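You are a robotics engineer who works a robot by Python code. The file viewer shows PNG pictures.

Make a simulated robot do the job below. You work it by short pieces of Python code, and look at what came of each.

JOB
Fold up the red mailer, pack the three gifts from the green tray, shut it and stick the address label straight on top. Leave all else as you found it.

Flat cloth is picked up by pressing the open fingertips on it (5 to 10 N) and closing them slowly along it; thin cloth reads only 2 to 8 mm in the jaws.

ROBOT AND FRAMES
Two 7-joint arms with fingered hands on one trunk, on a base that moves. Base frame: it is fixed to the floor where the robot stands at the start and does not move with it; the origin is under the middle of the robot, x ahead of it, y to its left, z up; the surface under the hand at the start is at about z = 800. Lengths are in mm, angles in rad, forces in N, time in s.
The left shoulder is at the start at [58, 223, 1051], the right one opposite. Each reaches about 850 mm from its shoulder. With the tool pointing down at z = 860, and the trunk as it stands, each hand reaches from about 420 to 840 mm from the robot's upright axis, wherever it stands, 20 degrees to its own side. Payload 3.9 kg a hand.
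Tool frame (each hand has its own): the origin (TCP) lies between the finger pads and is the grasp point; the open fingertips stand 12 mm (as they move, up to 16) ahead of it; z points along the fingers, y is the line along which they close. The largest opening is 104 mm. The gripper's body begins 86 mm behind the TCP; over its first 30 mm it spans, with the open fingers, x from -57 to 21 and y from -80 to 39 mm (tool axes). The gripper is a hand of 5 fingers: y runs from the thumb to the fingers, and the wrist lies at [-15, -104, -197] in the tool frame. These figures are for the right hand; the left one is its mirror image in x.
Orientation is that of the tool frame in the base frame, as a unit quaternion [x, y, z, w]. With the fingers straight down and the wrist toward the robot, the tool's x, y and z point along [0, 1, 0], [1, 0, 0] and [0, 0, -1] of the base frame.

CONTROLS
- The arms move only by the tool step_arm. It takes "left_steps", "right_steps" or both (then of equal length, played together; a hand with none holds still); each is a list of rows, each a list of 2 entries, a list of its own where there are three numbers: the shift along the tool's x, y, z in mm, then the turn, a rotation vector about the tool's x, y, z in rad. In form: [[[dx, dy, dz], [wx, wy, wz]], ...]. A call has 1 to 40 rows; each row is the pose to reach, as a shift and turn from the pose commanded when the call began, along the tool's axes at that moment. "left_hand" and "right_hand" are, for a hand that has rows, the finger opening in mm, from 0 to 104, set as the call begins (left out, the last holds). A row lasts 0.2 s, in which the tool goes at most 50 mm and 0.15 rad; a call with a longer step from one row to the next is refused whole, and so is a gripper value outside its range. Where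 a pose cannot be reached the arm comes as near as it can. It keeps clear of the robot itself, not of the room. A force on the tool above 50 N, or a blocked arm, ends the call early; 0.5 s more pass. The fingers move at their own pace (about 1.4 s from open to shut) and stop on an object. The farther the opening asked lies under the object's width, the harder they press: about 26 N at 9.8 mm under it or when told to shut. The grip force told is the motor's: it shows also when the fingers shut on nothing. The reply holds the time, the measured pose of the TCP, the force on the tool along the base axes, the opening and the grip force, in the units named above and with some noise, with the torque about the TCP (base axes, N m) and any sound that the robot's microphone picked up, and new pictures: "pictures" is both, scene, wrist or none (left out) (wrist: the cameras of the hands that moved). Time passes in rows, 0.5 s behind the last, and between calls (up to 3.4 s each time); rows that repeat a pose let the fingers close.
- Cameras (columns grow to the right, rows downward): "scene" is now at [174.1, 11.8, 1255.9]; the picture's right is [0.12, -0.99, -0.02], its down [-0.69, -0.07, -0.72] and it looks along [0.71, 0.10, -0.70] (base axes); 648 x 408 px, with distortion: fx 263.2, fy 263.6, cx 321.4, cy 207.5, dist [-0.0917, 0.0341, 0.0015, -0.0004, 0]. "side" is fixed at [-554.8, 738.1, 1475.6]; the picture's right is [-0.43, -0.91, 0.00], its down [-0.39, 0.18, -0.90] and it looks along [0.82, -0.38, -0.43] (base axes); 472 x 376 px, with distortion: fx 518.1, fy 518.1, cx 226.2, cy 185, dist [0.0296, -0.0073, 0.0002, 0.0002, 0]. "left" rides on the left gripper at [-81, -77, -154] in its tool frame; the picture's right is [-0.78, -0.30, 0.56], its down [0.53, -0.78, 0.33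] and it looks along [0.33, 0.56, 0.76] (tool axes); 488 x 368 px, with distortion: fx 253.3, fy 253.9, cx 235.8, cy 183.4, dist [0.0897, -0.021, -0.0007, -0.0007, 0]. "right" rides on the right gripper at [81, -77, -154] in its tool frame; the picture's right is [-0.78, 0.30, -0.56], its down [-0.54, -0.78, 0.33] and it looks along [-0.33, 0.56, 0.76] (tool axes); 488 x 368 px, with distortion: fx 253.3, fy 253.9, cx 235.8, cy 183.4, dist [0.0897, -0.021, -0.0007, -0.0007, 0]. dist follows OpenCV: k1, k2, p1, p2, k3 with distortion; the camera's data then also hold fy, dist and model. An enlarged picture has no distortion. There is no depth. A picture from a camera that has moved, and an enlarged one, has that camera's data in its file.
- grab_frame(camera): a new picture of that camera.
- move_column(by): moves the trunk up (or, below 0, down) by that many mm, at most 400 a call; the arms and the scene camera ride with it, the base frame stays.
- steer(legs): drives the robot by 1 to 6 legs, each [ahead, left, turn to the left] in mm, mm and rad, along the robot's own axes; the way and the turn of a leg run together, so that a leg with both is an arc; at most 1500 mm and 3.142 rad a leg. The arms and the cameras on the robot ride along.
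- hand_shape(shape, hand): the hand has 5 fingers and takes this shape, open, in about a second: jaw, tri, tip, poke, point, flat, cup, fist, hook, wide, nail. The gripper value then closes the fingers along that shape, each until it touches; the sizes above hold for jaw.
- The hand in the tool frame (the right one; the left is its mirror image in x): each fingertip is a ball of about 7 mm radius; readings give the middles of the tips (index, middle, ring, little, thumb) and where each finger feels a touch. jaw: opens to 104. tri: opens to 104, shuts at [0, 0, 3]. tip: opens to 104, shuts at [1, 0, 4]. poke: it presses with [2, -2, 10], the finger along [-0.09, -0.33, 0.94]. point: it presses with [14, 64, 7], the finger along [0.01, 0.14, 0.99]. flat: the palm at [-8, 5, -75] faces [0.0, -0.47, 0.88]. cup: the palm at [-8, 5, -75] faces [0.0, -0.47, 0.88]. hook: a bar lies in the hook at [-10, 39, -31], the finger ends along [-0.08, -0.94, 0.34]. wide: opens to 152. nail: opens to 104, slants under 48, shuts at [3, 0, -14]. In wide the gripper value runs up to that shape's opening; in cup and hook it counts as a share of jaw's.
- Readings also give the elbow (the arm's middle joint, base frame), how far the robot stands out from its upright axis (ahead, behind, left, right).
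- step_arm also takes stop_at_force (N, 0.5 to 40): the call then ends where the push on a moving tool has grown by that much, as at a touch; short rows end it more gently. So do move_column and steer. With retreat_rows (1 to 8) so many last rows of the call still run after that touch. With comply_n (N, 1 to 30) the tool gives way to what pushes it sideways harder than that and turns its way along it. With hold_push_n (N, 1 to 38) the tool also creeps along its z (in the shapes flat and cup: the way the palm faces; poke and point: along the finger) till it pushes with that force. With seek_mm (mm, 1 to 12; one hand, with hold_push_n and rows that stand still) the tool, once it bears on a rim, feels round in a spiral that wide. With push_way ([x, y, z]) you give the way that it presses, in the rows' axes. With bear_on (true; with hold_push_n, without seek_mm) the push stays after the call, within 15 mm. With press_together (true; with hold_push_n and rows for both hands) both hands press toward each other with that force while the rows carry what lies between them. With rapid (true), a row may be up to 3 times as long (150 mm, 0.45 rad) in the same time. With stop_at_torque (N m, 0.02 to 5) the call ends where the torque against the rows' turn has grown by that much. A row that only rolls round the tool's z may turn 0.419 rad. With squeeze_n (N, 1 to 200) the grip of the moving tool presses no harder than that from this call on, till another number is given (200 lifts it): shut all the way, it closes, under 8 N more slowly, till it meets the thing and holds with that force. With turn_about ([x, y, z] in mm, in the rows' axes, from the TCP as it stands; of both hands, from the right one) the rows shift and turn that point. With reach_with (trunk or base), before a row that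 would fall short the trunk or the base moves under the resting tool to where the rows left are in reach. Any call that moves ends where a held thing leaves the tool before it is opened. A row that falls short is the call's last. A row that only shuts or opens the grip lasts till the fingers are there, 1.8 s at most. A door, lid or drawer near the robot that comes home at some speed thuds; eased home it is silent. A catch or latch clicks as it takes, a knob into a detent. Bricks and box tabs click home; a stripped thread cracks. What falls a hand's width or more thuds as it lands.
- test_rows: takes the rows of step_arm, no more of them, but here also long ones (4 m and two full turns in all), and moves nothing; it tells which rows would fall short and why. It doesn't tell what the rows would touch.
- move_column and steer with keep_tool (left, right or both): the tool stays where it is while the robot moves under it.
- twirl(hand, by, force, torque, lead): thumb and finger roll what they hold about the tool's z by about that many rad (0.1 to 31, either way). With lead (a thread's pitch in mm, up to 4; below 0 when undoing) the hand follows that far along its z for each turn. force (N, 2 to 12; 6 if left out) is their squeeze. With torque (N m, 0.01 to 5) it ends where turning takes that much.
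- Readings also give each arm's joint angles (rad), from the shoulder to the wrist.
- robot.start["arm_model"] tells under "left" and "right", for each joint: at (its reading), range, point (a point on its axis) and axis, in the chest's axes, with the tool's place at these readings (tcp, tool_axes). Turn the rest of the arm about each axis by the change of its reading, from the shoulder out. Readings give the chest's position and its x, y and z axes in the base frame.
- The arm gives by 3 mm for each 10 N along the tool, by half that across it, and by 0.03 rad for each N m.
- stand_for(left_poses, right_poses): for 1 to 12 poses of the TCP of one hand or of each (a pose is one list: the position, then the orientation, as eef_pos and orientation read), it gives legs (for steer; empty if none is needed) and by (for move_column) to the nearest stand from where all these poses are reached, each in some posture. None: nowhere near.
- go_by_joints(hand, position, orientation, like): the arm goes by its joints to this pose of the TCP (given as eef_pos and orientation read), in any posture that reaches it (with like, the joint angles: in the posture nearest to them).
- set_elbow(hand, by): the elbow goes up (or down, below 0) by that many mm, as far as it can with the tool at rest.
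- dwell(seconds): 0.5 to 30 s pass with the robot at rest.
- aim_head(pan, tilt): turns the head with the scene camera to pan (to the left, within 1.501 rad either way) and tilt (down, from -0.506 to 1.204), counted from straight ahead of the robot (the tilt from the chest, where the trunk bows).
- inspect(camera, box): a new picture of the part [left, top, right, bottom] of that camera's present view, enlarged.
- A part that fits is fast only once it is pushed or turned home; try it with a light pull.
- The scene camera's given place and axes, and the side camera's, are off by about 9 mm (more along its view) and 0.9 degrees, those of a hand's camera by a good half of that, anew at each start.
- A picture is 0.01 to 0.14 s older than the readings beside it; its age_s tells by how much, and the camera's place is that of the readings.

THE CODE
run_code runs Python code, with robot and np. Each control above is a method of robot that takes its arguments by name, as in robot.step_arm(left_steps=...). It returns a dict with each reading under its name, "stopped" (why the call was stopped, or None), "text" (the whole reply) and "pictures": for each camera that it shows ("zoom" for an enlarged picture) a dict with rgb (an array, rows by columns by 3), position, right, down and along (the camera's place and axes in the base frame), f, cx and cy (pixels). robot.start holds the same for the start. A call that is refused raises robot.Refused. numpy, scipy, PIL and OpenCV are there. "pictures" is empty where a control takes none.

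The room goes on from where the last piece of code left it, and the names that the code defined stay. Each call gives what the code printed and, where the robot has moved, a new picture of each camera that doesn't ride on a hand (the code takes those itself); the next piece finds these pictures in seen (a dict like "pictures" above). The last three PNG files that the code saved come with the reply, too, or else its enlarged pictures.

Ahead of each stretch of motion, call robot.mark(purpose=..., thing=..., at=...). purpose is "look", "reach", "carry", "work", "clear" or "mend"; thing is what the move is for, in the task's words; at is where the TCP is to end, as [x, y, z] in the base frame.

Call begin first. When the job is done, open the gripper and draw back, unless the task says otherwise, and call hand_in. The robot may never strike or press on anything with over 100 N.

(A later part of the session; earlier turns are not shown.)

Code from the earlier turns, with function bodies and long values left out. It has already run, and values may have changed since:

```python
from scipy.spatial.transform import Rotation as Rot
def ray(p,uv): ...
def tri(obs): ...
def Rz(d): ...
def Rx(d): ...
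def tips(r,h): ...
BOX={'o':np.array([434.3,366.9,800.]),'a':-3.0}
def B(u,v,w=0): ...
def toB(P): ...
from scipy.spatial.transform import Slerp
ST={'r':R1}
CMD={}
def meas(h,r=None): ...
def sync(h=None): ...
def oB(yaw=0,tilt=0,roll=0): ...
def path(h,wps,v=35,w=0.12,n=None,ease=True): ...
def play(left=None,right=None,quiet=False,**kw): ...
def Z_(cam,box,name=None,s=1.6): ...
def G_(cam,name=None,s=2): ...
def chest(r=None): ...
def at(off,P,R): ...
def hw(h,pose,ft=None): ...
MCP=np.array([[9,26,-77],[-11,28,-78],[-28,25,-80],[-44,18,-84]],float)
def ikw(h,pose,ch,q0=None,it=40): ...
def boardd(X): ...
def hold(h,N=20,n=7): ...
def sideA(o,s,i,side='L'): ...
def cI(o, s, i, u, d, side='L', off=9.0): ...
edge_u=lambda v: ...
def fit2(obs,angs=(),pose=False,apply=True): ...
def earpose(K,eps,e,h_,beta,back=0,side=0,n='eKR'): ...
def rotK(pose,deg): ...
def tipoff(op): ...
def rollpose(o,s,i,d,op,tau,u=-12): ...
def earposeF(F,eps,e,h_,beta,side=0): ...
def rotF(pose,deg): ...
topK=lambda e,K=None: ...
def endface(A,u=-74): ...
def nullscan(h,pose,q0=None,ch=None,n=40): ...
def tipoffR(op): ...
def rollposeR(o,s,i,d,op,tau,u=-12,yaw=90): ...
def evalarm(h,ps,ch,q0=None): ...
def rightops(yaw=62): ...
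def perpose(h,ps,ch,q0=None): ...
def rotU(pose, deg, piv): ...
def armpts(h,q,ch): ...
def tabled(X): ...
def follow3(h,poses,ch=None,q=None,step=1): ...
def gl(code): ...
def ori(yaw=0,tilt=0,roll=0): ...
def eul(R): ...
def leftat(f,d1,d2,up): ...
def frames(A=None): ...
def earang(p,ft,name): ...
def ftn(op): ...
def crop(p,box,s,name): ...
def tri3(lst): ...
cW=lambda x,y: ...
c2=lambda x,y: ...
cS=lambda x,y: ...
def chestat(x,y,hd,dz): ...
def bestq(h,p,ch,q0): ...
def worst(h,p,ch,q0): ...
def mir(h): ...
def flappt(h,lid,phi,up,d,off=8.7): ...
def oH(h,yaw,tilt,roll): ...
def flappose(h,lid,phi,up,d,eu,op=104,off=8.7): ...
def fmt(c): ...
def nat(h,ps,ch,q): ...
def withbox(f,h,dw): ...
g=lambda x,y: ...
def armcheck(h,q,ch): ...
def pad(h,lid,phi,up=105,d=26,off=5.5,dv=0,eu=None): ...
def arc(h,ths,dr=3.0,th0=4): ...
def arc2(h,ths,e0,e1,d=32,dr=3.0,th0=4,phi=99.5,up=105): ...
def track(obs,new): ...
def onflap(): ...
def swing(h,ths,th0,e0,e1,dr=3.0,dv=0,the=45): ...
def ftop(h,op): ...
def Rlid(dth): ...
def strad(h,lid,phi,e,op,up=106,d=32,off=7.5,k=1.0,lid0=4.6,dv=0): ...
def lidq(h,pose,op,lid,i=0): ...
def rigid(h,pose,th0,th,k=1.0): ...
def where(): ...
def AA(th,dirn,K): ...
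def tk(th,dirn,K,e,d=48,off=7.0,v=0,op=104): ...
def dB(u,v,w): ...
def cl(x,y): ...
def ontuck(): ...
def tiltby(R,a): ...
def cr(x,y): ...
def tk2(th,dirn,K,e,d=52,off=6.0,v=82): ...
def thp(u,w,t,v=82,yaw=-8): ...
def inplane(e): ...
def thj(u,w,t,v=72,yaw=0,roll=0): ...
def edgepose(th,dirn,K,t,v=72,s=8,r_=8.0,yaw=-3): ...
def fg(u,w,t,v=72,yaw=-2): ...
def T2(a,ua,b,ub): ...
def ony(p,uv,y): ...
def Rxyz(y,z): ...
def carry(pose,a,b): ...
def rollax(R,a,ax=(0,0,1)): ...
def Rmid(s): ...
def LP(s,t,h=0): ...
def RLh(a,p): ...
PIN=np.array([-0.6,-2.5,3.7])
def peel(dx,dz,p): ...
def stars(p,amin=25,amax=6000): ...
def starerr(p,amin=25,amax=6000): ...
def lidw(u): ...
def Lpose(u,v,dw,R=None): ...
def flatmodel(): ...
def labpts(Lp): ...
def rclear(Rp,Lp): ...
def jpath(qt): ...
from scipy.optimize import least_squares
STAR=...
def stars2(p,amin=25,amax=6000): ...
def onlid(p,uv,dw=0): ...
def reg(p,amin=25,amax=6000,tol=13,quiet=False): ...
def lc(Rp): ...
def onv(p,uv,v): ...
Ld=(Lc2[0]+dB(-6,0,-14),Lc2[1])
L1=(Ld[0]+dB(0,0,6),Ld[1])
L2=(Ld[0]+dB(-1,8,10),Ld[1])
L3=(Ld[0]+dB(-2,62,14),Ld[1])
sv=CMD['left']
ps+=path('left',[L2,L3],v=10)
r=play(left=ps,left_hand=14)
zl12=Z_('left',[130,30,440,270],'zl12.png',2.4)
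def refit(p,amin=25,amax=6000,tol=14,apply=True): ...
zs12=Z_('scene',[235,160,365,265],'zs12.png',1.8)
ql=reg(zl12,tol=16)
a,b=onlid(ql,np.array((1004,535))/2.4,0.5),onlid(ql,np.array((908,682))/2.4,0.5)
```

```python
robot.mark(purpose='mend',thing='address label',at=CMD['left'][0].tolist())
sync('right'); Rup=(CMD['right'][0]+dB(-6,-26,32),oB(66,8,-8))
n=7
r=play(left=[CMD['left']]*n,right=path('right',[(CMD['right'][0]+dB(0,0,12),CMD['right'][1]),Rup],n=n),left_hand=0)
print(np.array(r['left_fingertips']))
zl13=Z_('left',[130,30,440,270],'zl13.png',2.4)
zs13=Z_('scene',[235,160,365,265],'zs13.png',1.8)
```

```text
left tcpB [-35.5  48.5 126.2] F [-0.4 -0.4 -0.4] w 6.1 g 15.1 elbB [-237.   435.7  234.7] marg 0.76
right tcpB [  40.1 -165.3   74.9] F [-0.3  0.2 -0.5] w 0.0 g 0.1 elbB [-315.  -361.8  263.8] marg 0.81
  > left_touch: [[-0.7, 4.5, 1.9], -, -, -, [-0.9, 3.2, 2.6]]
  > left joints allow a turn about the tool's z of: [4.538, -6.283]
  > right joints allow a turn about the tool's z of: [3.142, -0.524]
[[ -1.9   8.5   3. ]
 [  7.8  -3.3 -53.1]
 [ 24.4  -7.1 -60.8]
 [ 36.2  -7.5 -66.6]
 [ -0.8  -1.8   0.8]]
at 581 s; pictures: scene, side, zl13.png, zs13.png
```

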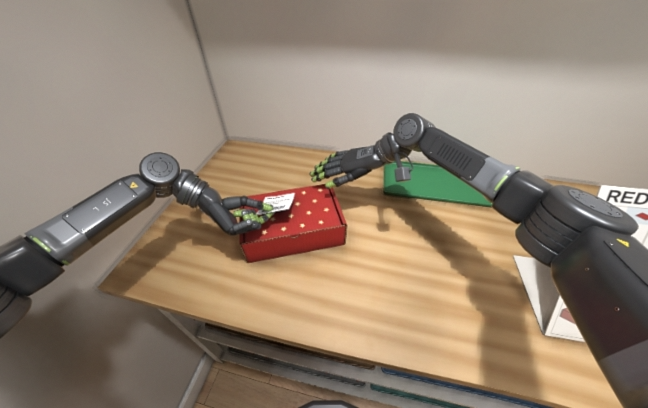

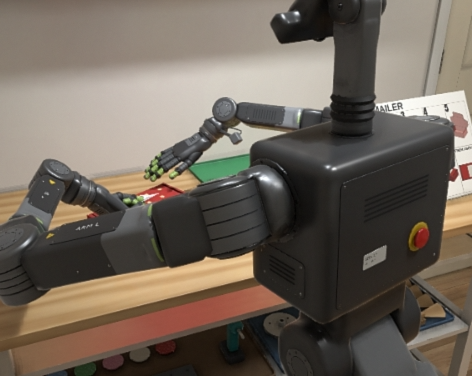

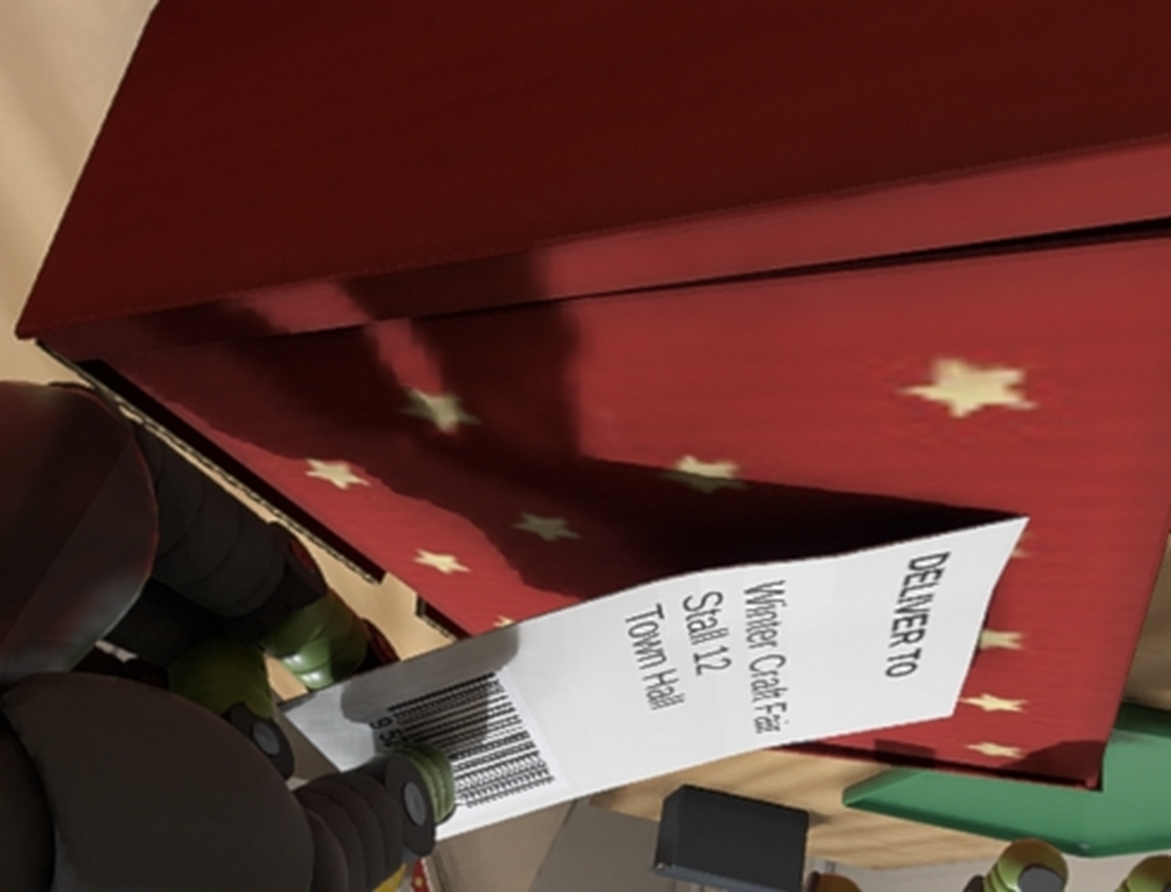

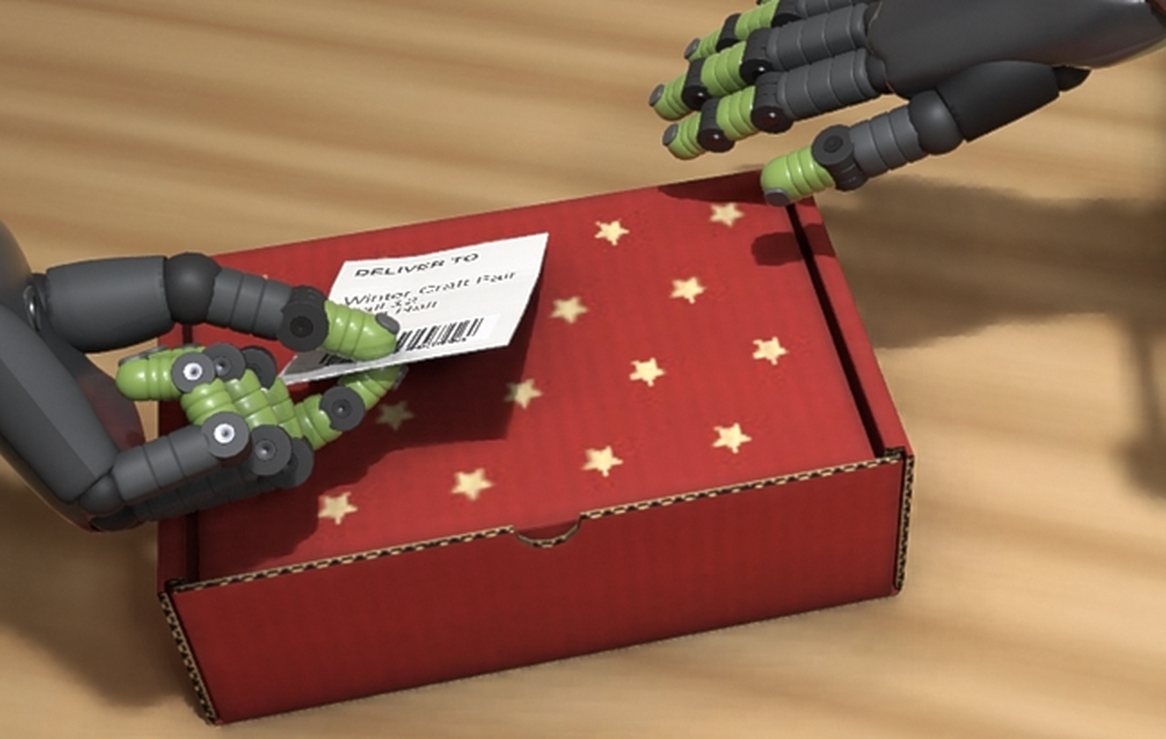

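```python
refit(zs13)
ql=reg(zl13,tol=16); qs=reg(zs13)
for n_,ob in (('FL',[(ql,(1028,518),2.4),(qs,(346,260),1.8)]),('FR',[(ql,(952,715),2.4),(qs,(548,233),1.8)]),('NL',[(ql,(283,709),2.4),(qs,(280,380),1.8)])):
    X,e=tri([(p,np.array(uv)/s) for p,uv,s in ob]); print(n_,toB(X),np.round(e,1))
za=Z_('left',[300,140,420,240],'za.png',2.2)
zb=Z_('scene',[245,180,305,225],'zb.png',1.8)
zc=G_('right','zc.png',2)
```

```text
12 stars, box moved [-0.01, -0.38, -0.14] res 0.3
7 stars; shift [-0.  -4.6  0.1] rot [ 0.1 -0.1 -0.1] res [0.2 0.2 0.2 0.4 0.1 0.4 0.1]
12 stars; shift [ 0.2 -1.  -1. ] rot [ 0.  -0.1  0. ] res [0.1 0.2 0.1 0.2 0.2 0.  0.2 0.1 0.2 0.3 0.2 0.3]
FL [62.  54.4 77. ] [0.2 0.2]
FR [ 49.6 -19.8  85.9] [0.1 0.1]
NL [-39.8  75.  121.8] [0.9 0.9]
at 581 s; pictures: za.png, zb.png, zc.png
```

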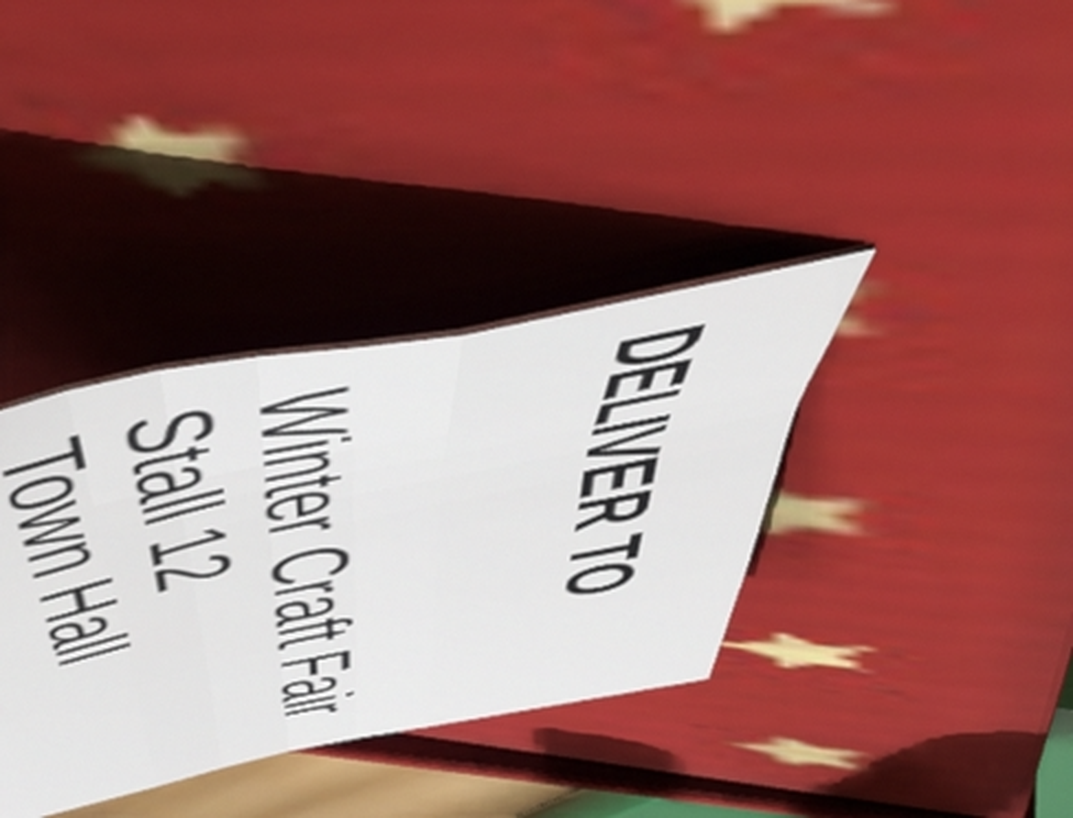

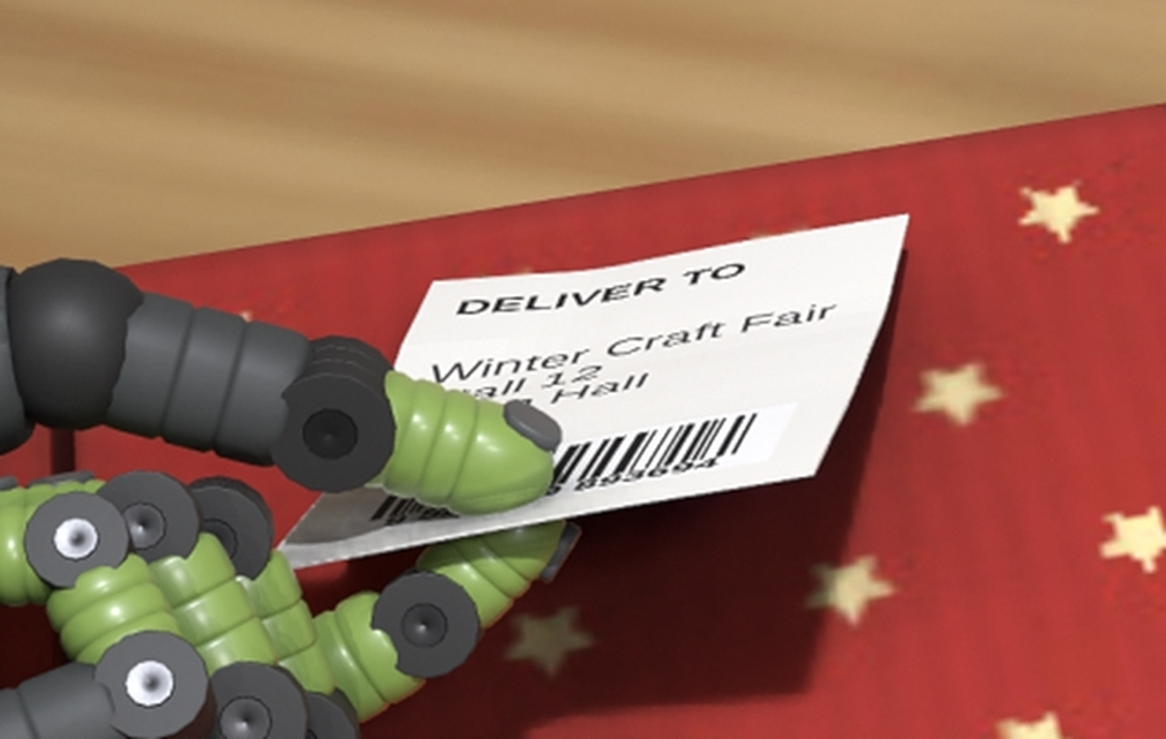

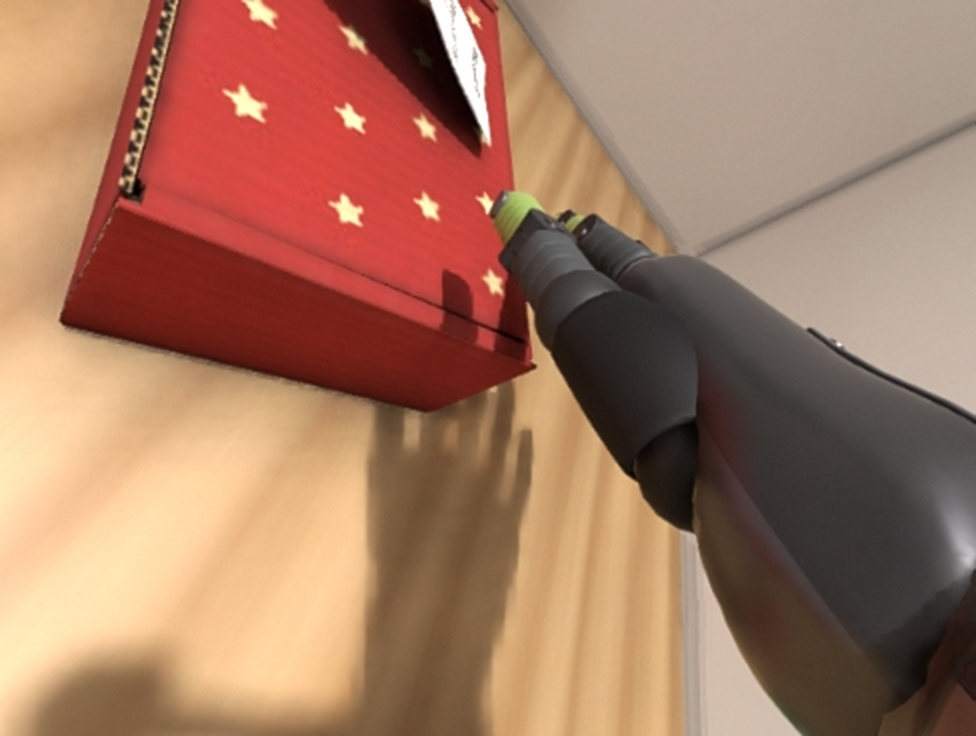

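```python
NLb=toB(tri([(ql,np.array((283,709))/2.4),(qs,np.array((280,380))/1.8)])[0])
zbq=dict(zb); d_=np.array(qs['position'])-np.array(zs13['position']); zbq['position']=np.array(zb['position'])+d_
def rayB(p,uv): return toB(p['position']),ray(p,np.array(uv,float))@Rz(BOX['a'])
# NR: on the scene ray, and in the plane of the left camera through the label's right edge
o1,d1=rayB(ql,np.array((952,715))/2.4); _,d2=rayB(ql,np.array((440,838))/2.4); _,d3=rayB(ql,np.array((580,797))/2.4)
nrm=np.cross(d2,d3); o,d=rayB(qs,np.array((510,345))/1.8); NRb=o+d*((o1-o)@nrm)/(d@nrm); print(NLb,NRb,np.linalg.norm(NRb-NLb))
e=NRb-NLb; print('yaw %.1f roll %.1f'%(np.degrees(np.arctan2(e[0],-e[1])),np.degrees(np.arcsin(e[2]/np.linalg.norm(e)))))
pm=meas('left'); ft=np.array(ST['r']['left_fingertips']); PIN=(ft[0]+ft[4])/2; print(PIN,toB(pm[0]+pm[1]@PIN), 'normal',(pm[1]@(ft[4]-ft[0]))@Rz(BOX['a']))
```

```text
[-39.8  75.  121.8] [-52.4   2.8 133.9] 74.29702461031529
yaw -10.0 roll 9.4
[-1.4  3.4  1.9] [-36.3  47.  122.6] normal [4.9 2.  9.2]
at 581 s; pictures: none, as the robot has not moved
```

```python
RBx=Rz(BOX['a']); Q=RBx@Rx(10)@Rz(10.2)@RBx.T
RL2=Q@CMD['left'][1]
pc=toB(CMD['left'][0]+CMD['left'][1]@PIN)
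Rhalf=Slerp([0,1],Rot.from_matrix([CMD['left'][1],RL2]))(0.35).as_matrix()
La=at(PIN,B(pc[0]+3,pc[1]-4,pc[2]+20),Rhalf); Lh=at(PIN,B(-28,-8.5,144),RL2)
ps=path('left',[La,Lh],v=11,w=0.06); follow3('left',ps)
robot.mark(purpose='mend',thing='address label',at=Lh[0].tolist())
r=play(left=ps)
zl14=Z_('left',[150,30,440,270],'zl14.png',2.4)
zs14=Z_('scene',[235,160,365,265],'zs14.png',1.8)
zr14=G_('right','zr14.png',2)
```

```text
left 0.78/76/194 0.80/74/208 0.82/74/211 0.84/75/212 0.86/77/212 0.88/81/211 0.90/85/210 0.92/89/209 elbow [ 206.8  721.9 1065.1]
left tcpB [-28.   -5.  146.4] F [-0.7 -0.  -0.4] w 6.2 g 14.8 elbB [-213.1  410.8  266.2] marg 0.91
  > left_touch: [[-1.2, 3.8, 2.1], -, -, -, [-1.2, 3.0, 1.8]]
  > left joints allow a turn about the tool's z of: [1.571, -5.061]
at 584 s; pictures: scene, side, zl14.png, zs14.png, zr14.png
```

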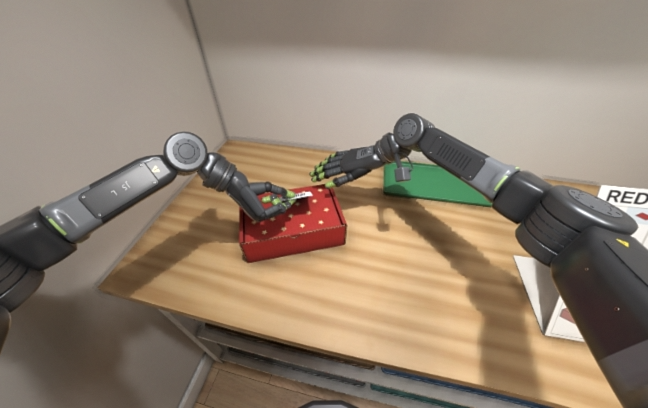

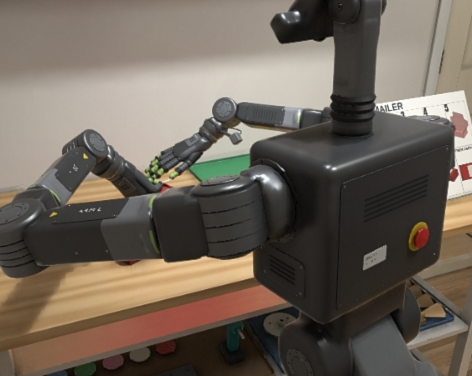

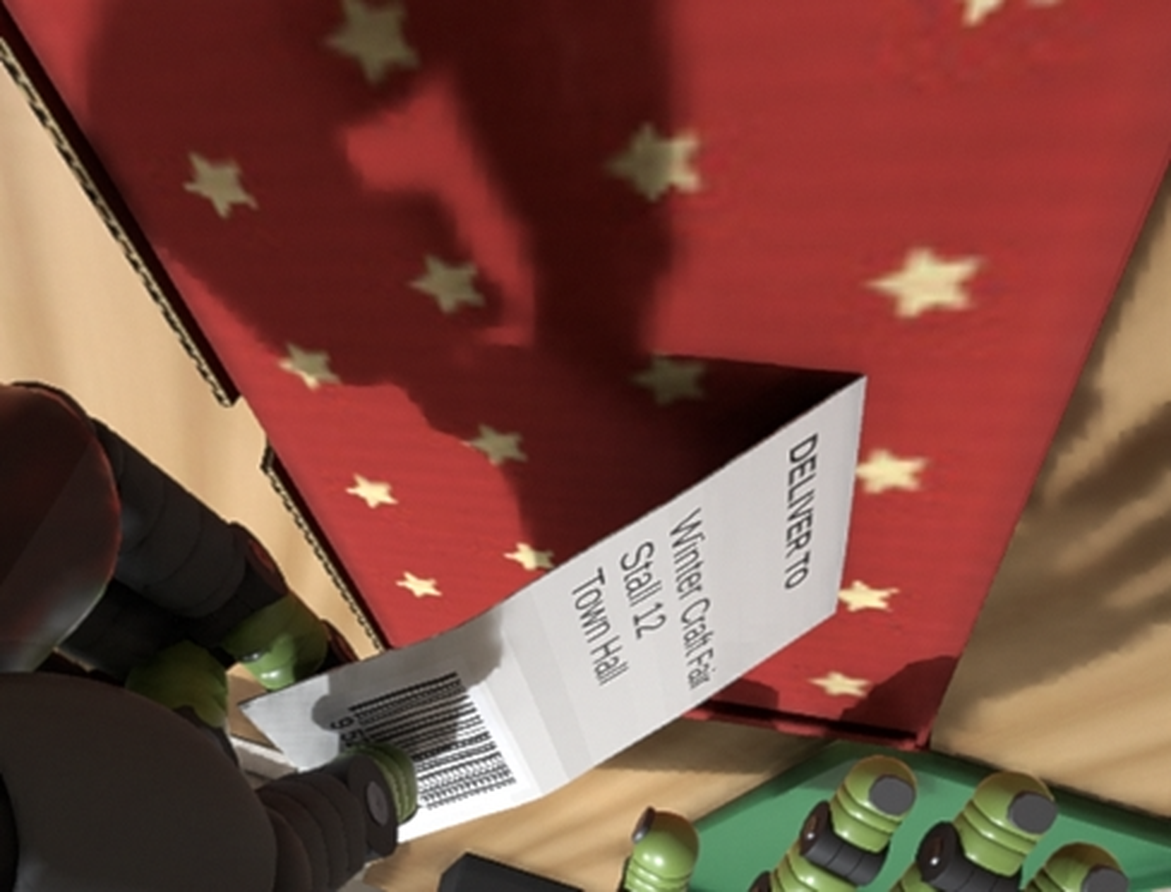

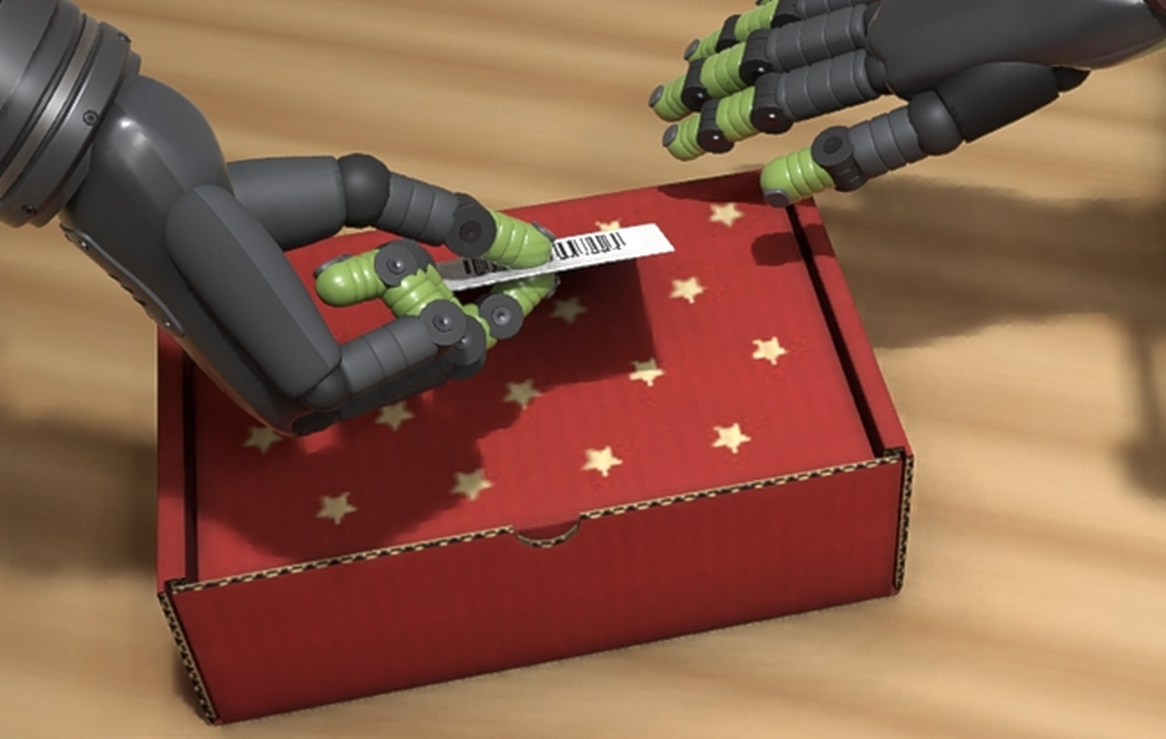

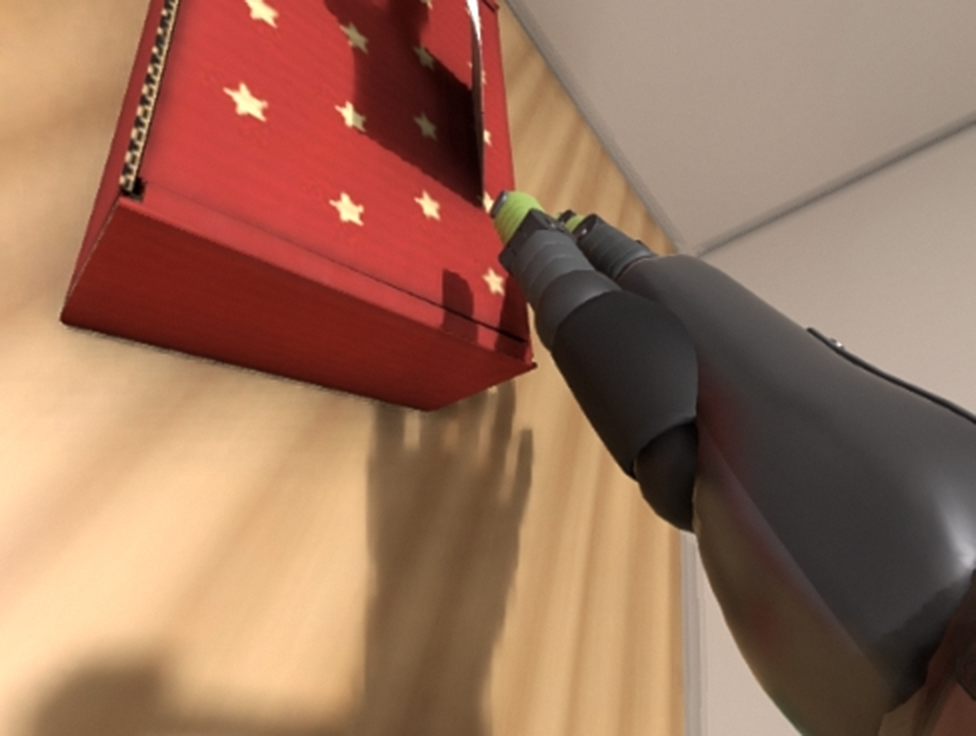

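```python
ql=reg(zl14,tol=16); qs=reg(zs14); qr_=reg(zr14)
for dw in (0.5,1.5,3):
    a,b=onlid(ql,np.array((865,376))/2.4,dw),onlid(ql,np.array((836,613))/2.4,dw); print(a,b,'w %.1f yaw %.2f'%(np.linalg.norm(a-b),np.degrees(np.arctan2(b[0]-a[0],a[1]-b[1]))))
X,e=tri([(ql,np.array((836,613))/2.4),(qr_,np.array((483,203))/2)]); print('FR',toB(X),e)
X,e=tri([(ql,np.array((540,795))/2.4),(qs,np.array((655,224))/1.8)]); print('KR',toB(X),e)
o1,d2=rayB(ql,np.array((400,842))/2.4); _,d3=rayB(ql,np.array((540,795))/2.4); nrm=np.cross(d2,d3)
o,d=rayB(qs,np.array((675,250))/1.8); print('NR',o+d*((o1-o)@nrm)/(d@nrm))
o,dA=rayB(qs,np.array((675,250))/1.8); _,dB_=rayB(qs,np.array((452,291))/1.8); nrm=np.cross(dA,dB_)
o1,d=rayB(ql,np.array((240,706))/2.4); print('NL',o1+d*((o-o1)@nrm)/(d@nrm))
print('shadow',onlid(ql,np.array((650,353))/2.4),onlid(qs,np.array((638,262))/1.8),onlid(qs,np.array((654,355))/1.8))
print(toB(meas('left')[0]+meas('left')[1]@PIN))
```

```text
10 stars; shift [-0.7 -4.5 -0.4] rot [ 0.2  0.  -0.2] res [0.4 0.2 0.1 0.2 0.2 0.3 0.1 0.3 0.2 0.1]
11 stars; shift [ 0.2  0.  -1.9] rot [0.1 0.  0.1] res [0.1 0.1 0.3 0.3 0.2 0.1 0.4 0.3 0.3 0.2 0.2]
8 stars; shift [-0.1  1.  -1.7] rot [-0.1  0.1 -0. ] res [0.3 0.3 0.1 0.3 0.1 0.1 0.1 0.4]
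[50.1 25.3 76.3] [ 52.1 -51.2  76.4] w 76.5 yaw 1.51
[50.  26.4 77.3] [ 52.  -49.5  77.4] w 75.9 yaw 1.51
[49.9 28.  78.8] [ 51.9 -46.9  78.9] w 74.9 yaw 1.51
FR [ 51.6 -48.1  77.8] [0.4855619127769006, 0.4855619127771207]
KR [ -3.5 -51.8 129.4] [0.2049542014778172, 0.20495420147788898]
NR [-39.  -52.3 149.6]
NL [-38.4  22.4 147. ]
shadow [16.8 28.6 74.8] [ 37.6 -50.8  75.4] [ -9.3 -47.7  74. ]
[-28.4  -6.2 142.5]
at 584 s; pictures: none, as the robot has not moved
```

```python
RBx=Rz(BOX['a']); RL3=RBx@Rx(1.2)@Rz(-1.6)@RBx.T@CMD['left'][1]
pc=toB(CMD['left'][0]+CMD['left'][1]@PIN); print('cmd pinch',pc)
off=pc-np.array([-28.4,-6.2,142.5])   # command minus reading
def LPk(u,v,w): return at(PIN,B(*(np.array([u,v,w])+off)),RL3)
Le=LPk(-38.7,-11.7,105)
X,rr,nm=hw('left',Le); Xb=toB(X); d=Xb[:,2]-rr-off[2]; i=d.argsort()[:3]; print('lowest',[(str(nm[k]),Xb[k].round(0).tolist(),round(d[k],1)) for k in i]); print('MCP',toB((np.array(MCP)*[-1,1,1])@Le[1].T+Le[0]))
lp=np.array([(u,v,w) for v in np.linspace(-57.6,18.4,12) for u,w in list(zip(np.linspace(-49,-14.5,8),np.linspace(110.6,91,8)))+list(zip(np.linspace(-14.5,20.5,8),np.linspace(91,75.5,8)))])
ch=chest(); qr=np.array(ST['r']['right_joint angles']); FTF=np.array(ST['r']['right_fingertips']); FA,FN=flatmodel(); print(FTF)
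Xl,rl,_=hw('left',Le)
for yaw,tl,ro in ((66,0,0),(66,-5,0),(66,-5,-4),(72,-3,-4),(72,3,-4),(60,-5,0)):
  for v in (-26,-34):
    R_=oB(yaw,tl,ro); Rp=at(FTF[1],B(50,v,76+7),R_); q=qr
    for p in path('right',[Rp],v=10): q,m=ikw('right',p,ch,q,20)
    Xa,ra=armpts('right',q,ch); Xr=FA[:,:3]@Rp[1].T+Rp[0]
    print((yaw,tl,ro,v),'m %.2f b %.0f'%(m,(boardd(Xa)-ra).min()),'label',lc(Rp),'hand %.0f'%((np.linalg.norm(Xr[:,None]-Xl,axis=2)-rl).min(1)-FA[:,3]).min(),toB(FTF@R_.T+Rp[0])[[0,2,4]].round(0).tolist())
```

```text
cmd pinch [-28.   -8.5 144. ]
lowest [('idx', [-62.0, 21.0, 84.0], np.float64(73.3)), ('idx', [-62.0, 21.0, 84.0], np.float64(73.3)), ('idx', [-59.0, 13.0, 86.0], np.float64(75.5))]
MCP [[ -62.4   64.8  103.6]
 [ -79.7   59.4  112.5]
 [ -92.    55.6  124.1]
 [-101.7   53.6  139.1]]
[[ 12.   96.2 -24.1]
 [-11.1 106.1 -19.2]
 [-33.4  96.4 -24.7]
 [-55.4  75.  -37.3]
 [ 39.3  56.9 -46.9]]
(66, 0, 0, -26) m 0.78 b 82 label (9, 49) hand 26 [[25.0, -26.0, 88.0], [66.0, -44.0, 88.0], [-16.0, -50.0, 111.0]]
(66, 0, 0, -34) m 0.79 b 79 label (9, 54) hand 34 [[25.0, -34.0, 88.0], [66.0, -52.0, 88.0], [-16.0, -58.0, 111.0]]
(66, -5, 0, -26) m 0.74 b 95 label (13, 53) hand 25 [[25.0, -25.0, 89.0], [67.0, -43.0, 89.0], [-15.0, -48.0, 115.0]]
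(66, -5, 0, -34) m 0.75 b 92 label (13, 57) hand 32 [[25.0, -33.0, 89.0], [67.0, -51.0, 89.0], [-15.0, -56.0, 115.0]]
(66, -5, -4, -26) m 0.77 b 88 label (9, 49) hand 23 [[25.0, -25.0, 87.0], [66.0, -43.0, 91.0], [-17.0, -47.0, 111.0]]
(66, -5, -4, -34) m 0.79 b 85 label (9, 53) hand 30 [[25.0, -33.0, 87.0], [66.0, -51.0, 91.0], [-17.0, -55.0, 111.0]]
(72, -3, -4, -26) m 0.74 b 94 label (9, 53) hand 31 [[25.0, -28.0, 87.0], [68.0, -42.0, 91.0], [-15.0, -55.0, 110.0]]
(72, -3, -4, -34) m 0.75 b 91 label (10, 58) hand 39 [[25.0, -36.0, 87.0], [68.0, -50.0, 91.0], [-15.0, -63.0, 110.0]]
(72, 3, -4, -26) m 0.77 b 82 label (4, 50) hand 34 [[25.0, -28.0, 86.0], [68.0, -42.0, 90.0], [-15.0, -58.0, 105.0]]
(72, 3, -4, -34) m 0.78 b 79 label (7, 56) hand 41 [[25.0, -36.0, 86.0], [68.0, -50.0, 90.0], [-15.0, -66.0, 105.0]]
(60, -5, 0, -26) m 0.78 b 86 label (12, 48) hand 18 [[25.0, -23.0, 89.0], [65.0, -45.0, 89.0], [-17.0, -41.0, 115.0]]
(60, -5, 0, -34) m 0.80 b 83 label (12, 51) hand 25 [[25.0, -31.0, 89.0], [65.0, -53.0, 89.0], [-17.0, -49.0, 115.0]]
at 584 s; pictures: none, as the robot has not moved
```

```python
Le=LPk(-32.1,-11.7,114)
R_=oB(68,-4,-6); Rp=at(FTF[1],B(49,-28,76+7),R_); Rn=(Rp[0]+dB(0,-12,38),R_)
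print(toB(FTF@R_.T+Rn[0]))
robot.mark(purpose='mend',thing='address label',at=Le[0].tolist())
n=12
pl=path('left',[LPk(-20,-11.2,145),LPk(-24,-11.7,131),Le],n=n)
pr=[CMD['right']]*4+path('right',[Rn],n=n-4)
r=play(left=pl,right=pr)
print(toB(meas('left')[0]+meas('left')[1]@PIN))
zl15=Z_('left',[150,50,450,280],'zl15.png',2.4)
zs15=Z_('scene',[235,160,365,265],'zs15.png',1.8)
```

```text
[[ 23.6 -40.  124.1]
 [ 49.  -40.  121. ]
 [ 65.5 -56.7 129.5]
 [ 76.7 -83.3 145.7]
 [-18.1 -63.7 146.6]]
left tcpB [-31.  -10.9 118.8] F [-0.   0.2 -0.4] w 6.2 g 15.0 elbB [-211.5  403.3  251. ] marg 0.92
right tcpB [   1.3 -137.2  105.2] F [-0.1 -0.4 -0.5] w 0.0 g 0.1 elbB [-305.9 -360.8  309. ] marg 0.81
  > left_touch: [[-0.7, 4.2, 2.0], -, -, -, [-1.3, 2.9, 1.8]]
  > left joints allow a turn about the tool's z of: [1.571, -5.236]
  > right joints allow a turn about the tool's z of: [3.142, -0.698]
[-31.4 -12.  114.9]
at 587 s; pictures: scene, side, zl15.png, zs15.png
```

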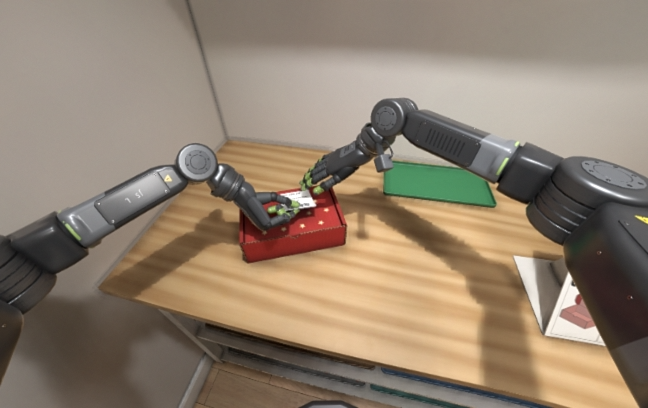

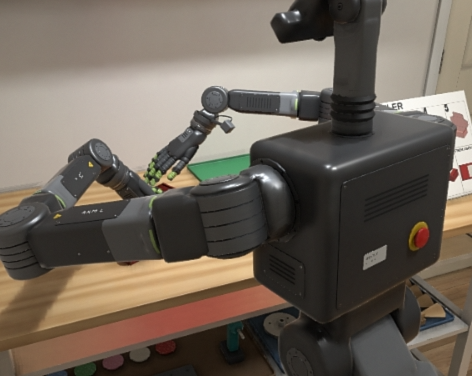

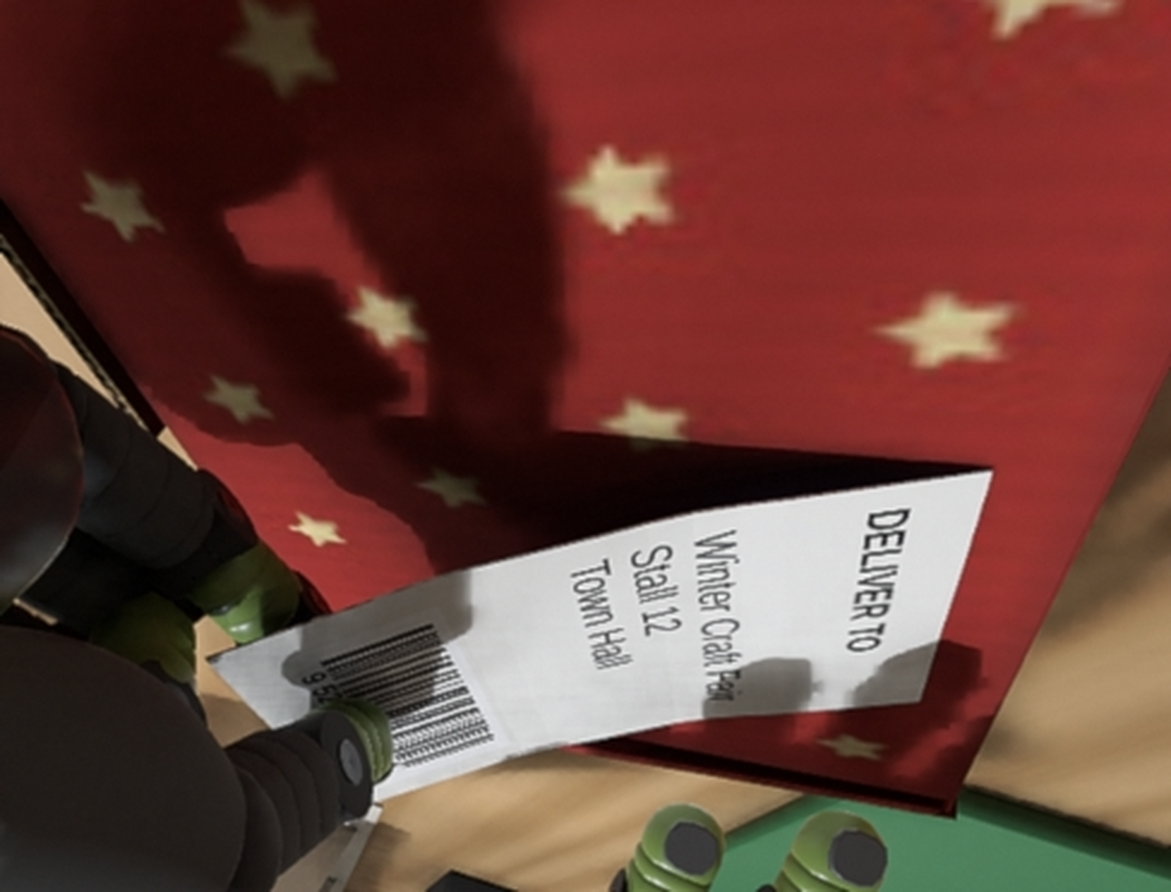

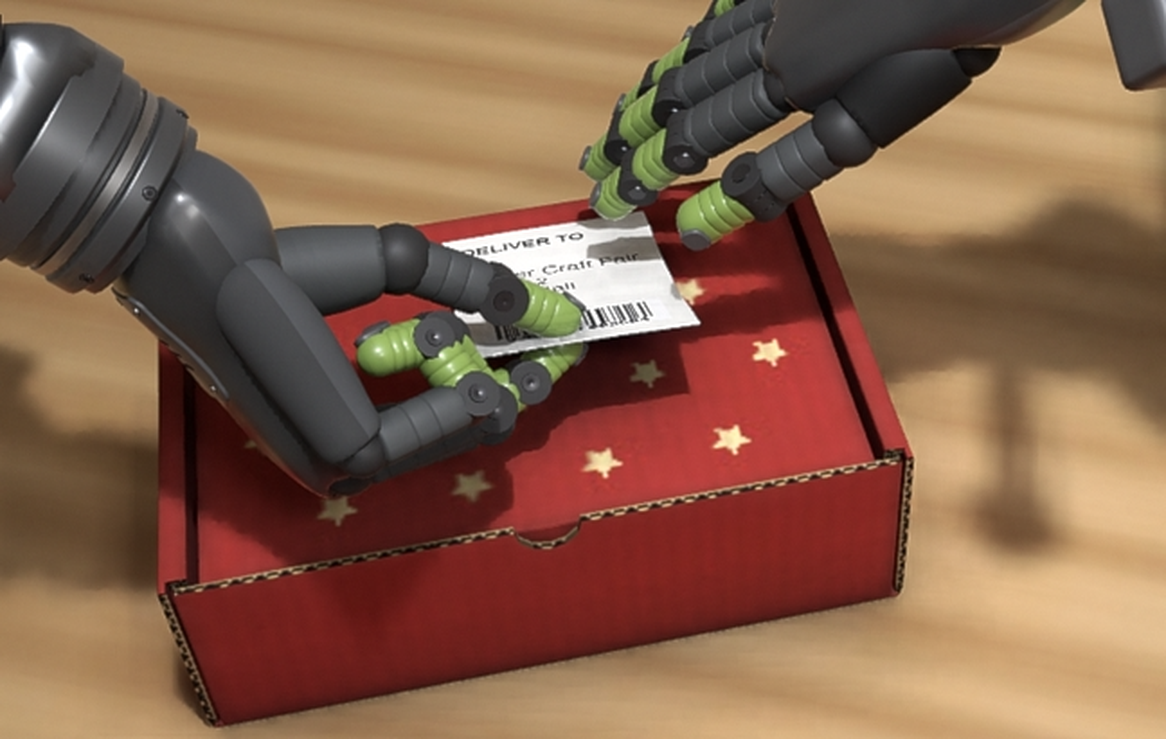

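```python
refit(zs15,apply=False)
ql=reg(zl15,tol=16); qs=reg(zs15)
a,b=onlid(ql,np.array((992,469))/2.4,0.6),onlid(ql,np.array((920,702))/2.4,0.6); print(a,b,'w %.1f yaw %.2f'%(np.linalg.norm(a-b),np.degrees(np.arctan2(b[0]-a[0],a[1]-b[1]))))
print(onlid(qs,np.array((643,211))/1.8,0.6),onlid(qs,np.array((445,241))/1.8,0.6))
for uv in ((992,469),(695,513),(470,567),(207,658)): print(onv(ql,np.array(uv)/2.4,a[1]),end=' ')
o1,d2=rayB(ql,np.array((385,797))/2.4); _,d3=rayB(ql,np.array((520,755))/2.4); nrm=np.cross(d2,d3)
o,d=rayB(qs,np.array((701,323))/1.8); print('NR',o+d*((o1-o)@nrm)/(d@nrm))
```

```text
6 stars, box moved [0.12, 0.17, 0.06] res 0.3
9 stars; shift [ 1.  -5.2  0.8] rot [ 0.2  0.1 -0.1] res [0.1 0.3 0.2 0.1 0.4 0.9 1.2 0.2 0. ]
6 stars; shift [ 0.4  0.2 -0.8] rot [0. 0. 0.] res [0.1 0.1 0.4 0.3 0.1 0.1]
[64.5 18.6 76.8] [ 65.4 -57.6  76.9] w 76.2 yaw 0.65
[ 64.3 -57.7  76.8] [65.1 17.3 76.9]
[64.5 18.6 76.8] [28.2 18.6 87.3] [-2.3 18.6 99.9] [-39.8  18.6 120.8] NR [-41.  -59.2 118.8]
at 587 s; pictures: none, as the robot has not moved
```

```python
robot.mark(purpose='work',thing='address label',at=Rp[0].tolist())
Rm_=(Rp[0]+dB(0,-1,16),R_); Rd=(Rp[0]+dB(0,0,-10),R_)
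r=play(right=path('right',[Rm_,Rd],v=5,ease=False),stop_at_force=5)
r=hold('right',12,6)
print([l for l in r['text'].split('\n') if 'force' in l or 'pressing' in l])
print(toB(tips(r,'right')))
zl16=Z_('left',[150,50,450,280],'zl16.png',2.4)
zs16=Z_('scene',[235,160,365,265],'zs16.png',1.8)
```

```text
right tcpB [   1.8 -124.4   70.2] F [-0.7  0.2  2. ] w 96.0 g 0.1 elbB [-304.4 -357.   289.7] marg 0.79
  > left_touch: [[-1.0, 3.0, 2.1], -, -, -, [-1.2, 2.4, 2.4]]
  > right_touch: [-, [-9.7, 107.7, -14.5], -, -, -]
  > right joints allow a turn about the tool's z of: [3.142, -0.698]
  > stopped in row 11 (right hand): the force on the tool changed by as much as was asked; the commanded pose now lies on the row's line, as far along as the tool got
right tcpB [   0.8 -125.5   63.8] F [-2.  -2.5  9.3] w 96.0 g 0.1 elbB [-305.7 -354.2  282. ] marg 0.79
  > left_touch: [[-0.3, 2.9, 1.9], -, -, -, [-0.7, 3.0, 2.2]]
  > right_touch: [[11.8, 96.7, -19.8], [-11.0, 109.1, -19.4], -, -, -]
  > right joints allow a turn about the tool's z of: [3.142, -0.698]
['left_force: [1.2, 2.2, -1.2]', 'left_mean force: [1.05, 0.95, -1.05]', 'left_grip_force: 14.8', 'right_force: [-0.9, -3.1, 9.3]', 'right_mean force: [-0.4, -2.18, 7.31]', 'right_still pressing with: 12', 'right_grip_force: 0.1']
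[[ 24.8 -30.2  83. ]
 [ 51.  -28.2  82.1]
 [ 66.7 -46.9  86.3]
 [ 77.7 -73.7 102.4]
 [-17.1 -53.8 102.8]]
at 591 s; pictures: scene, side, zl16.png, zs16.png
```

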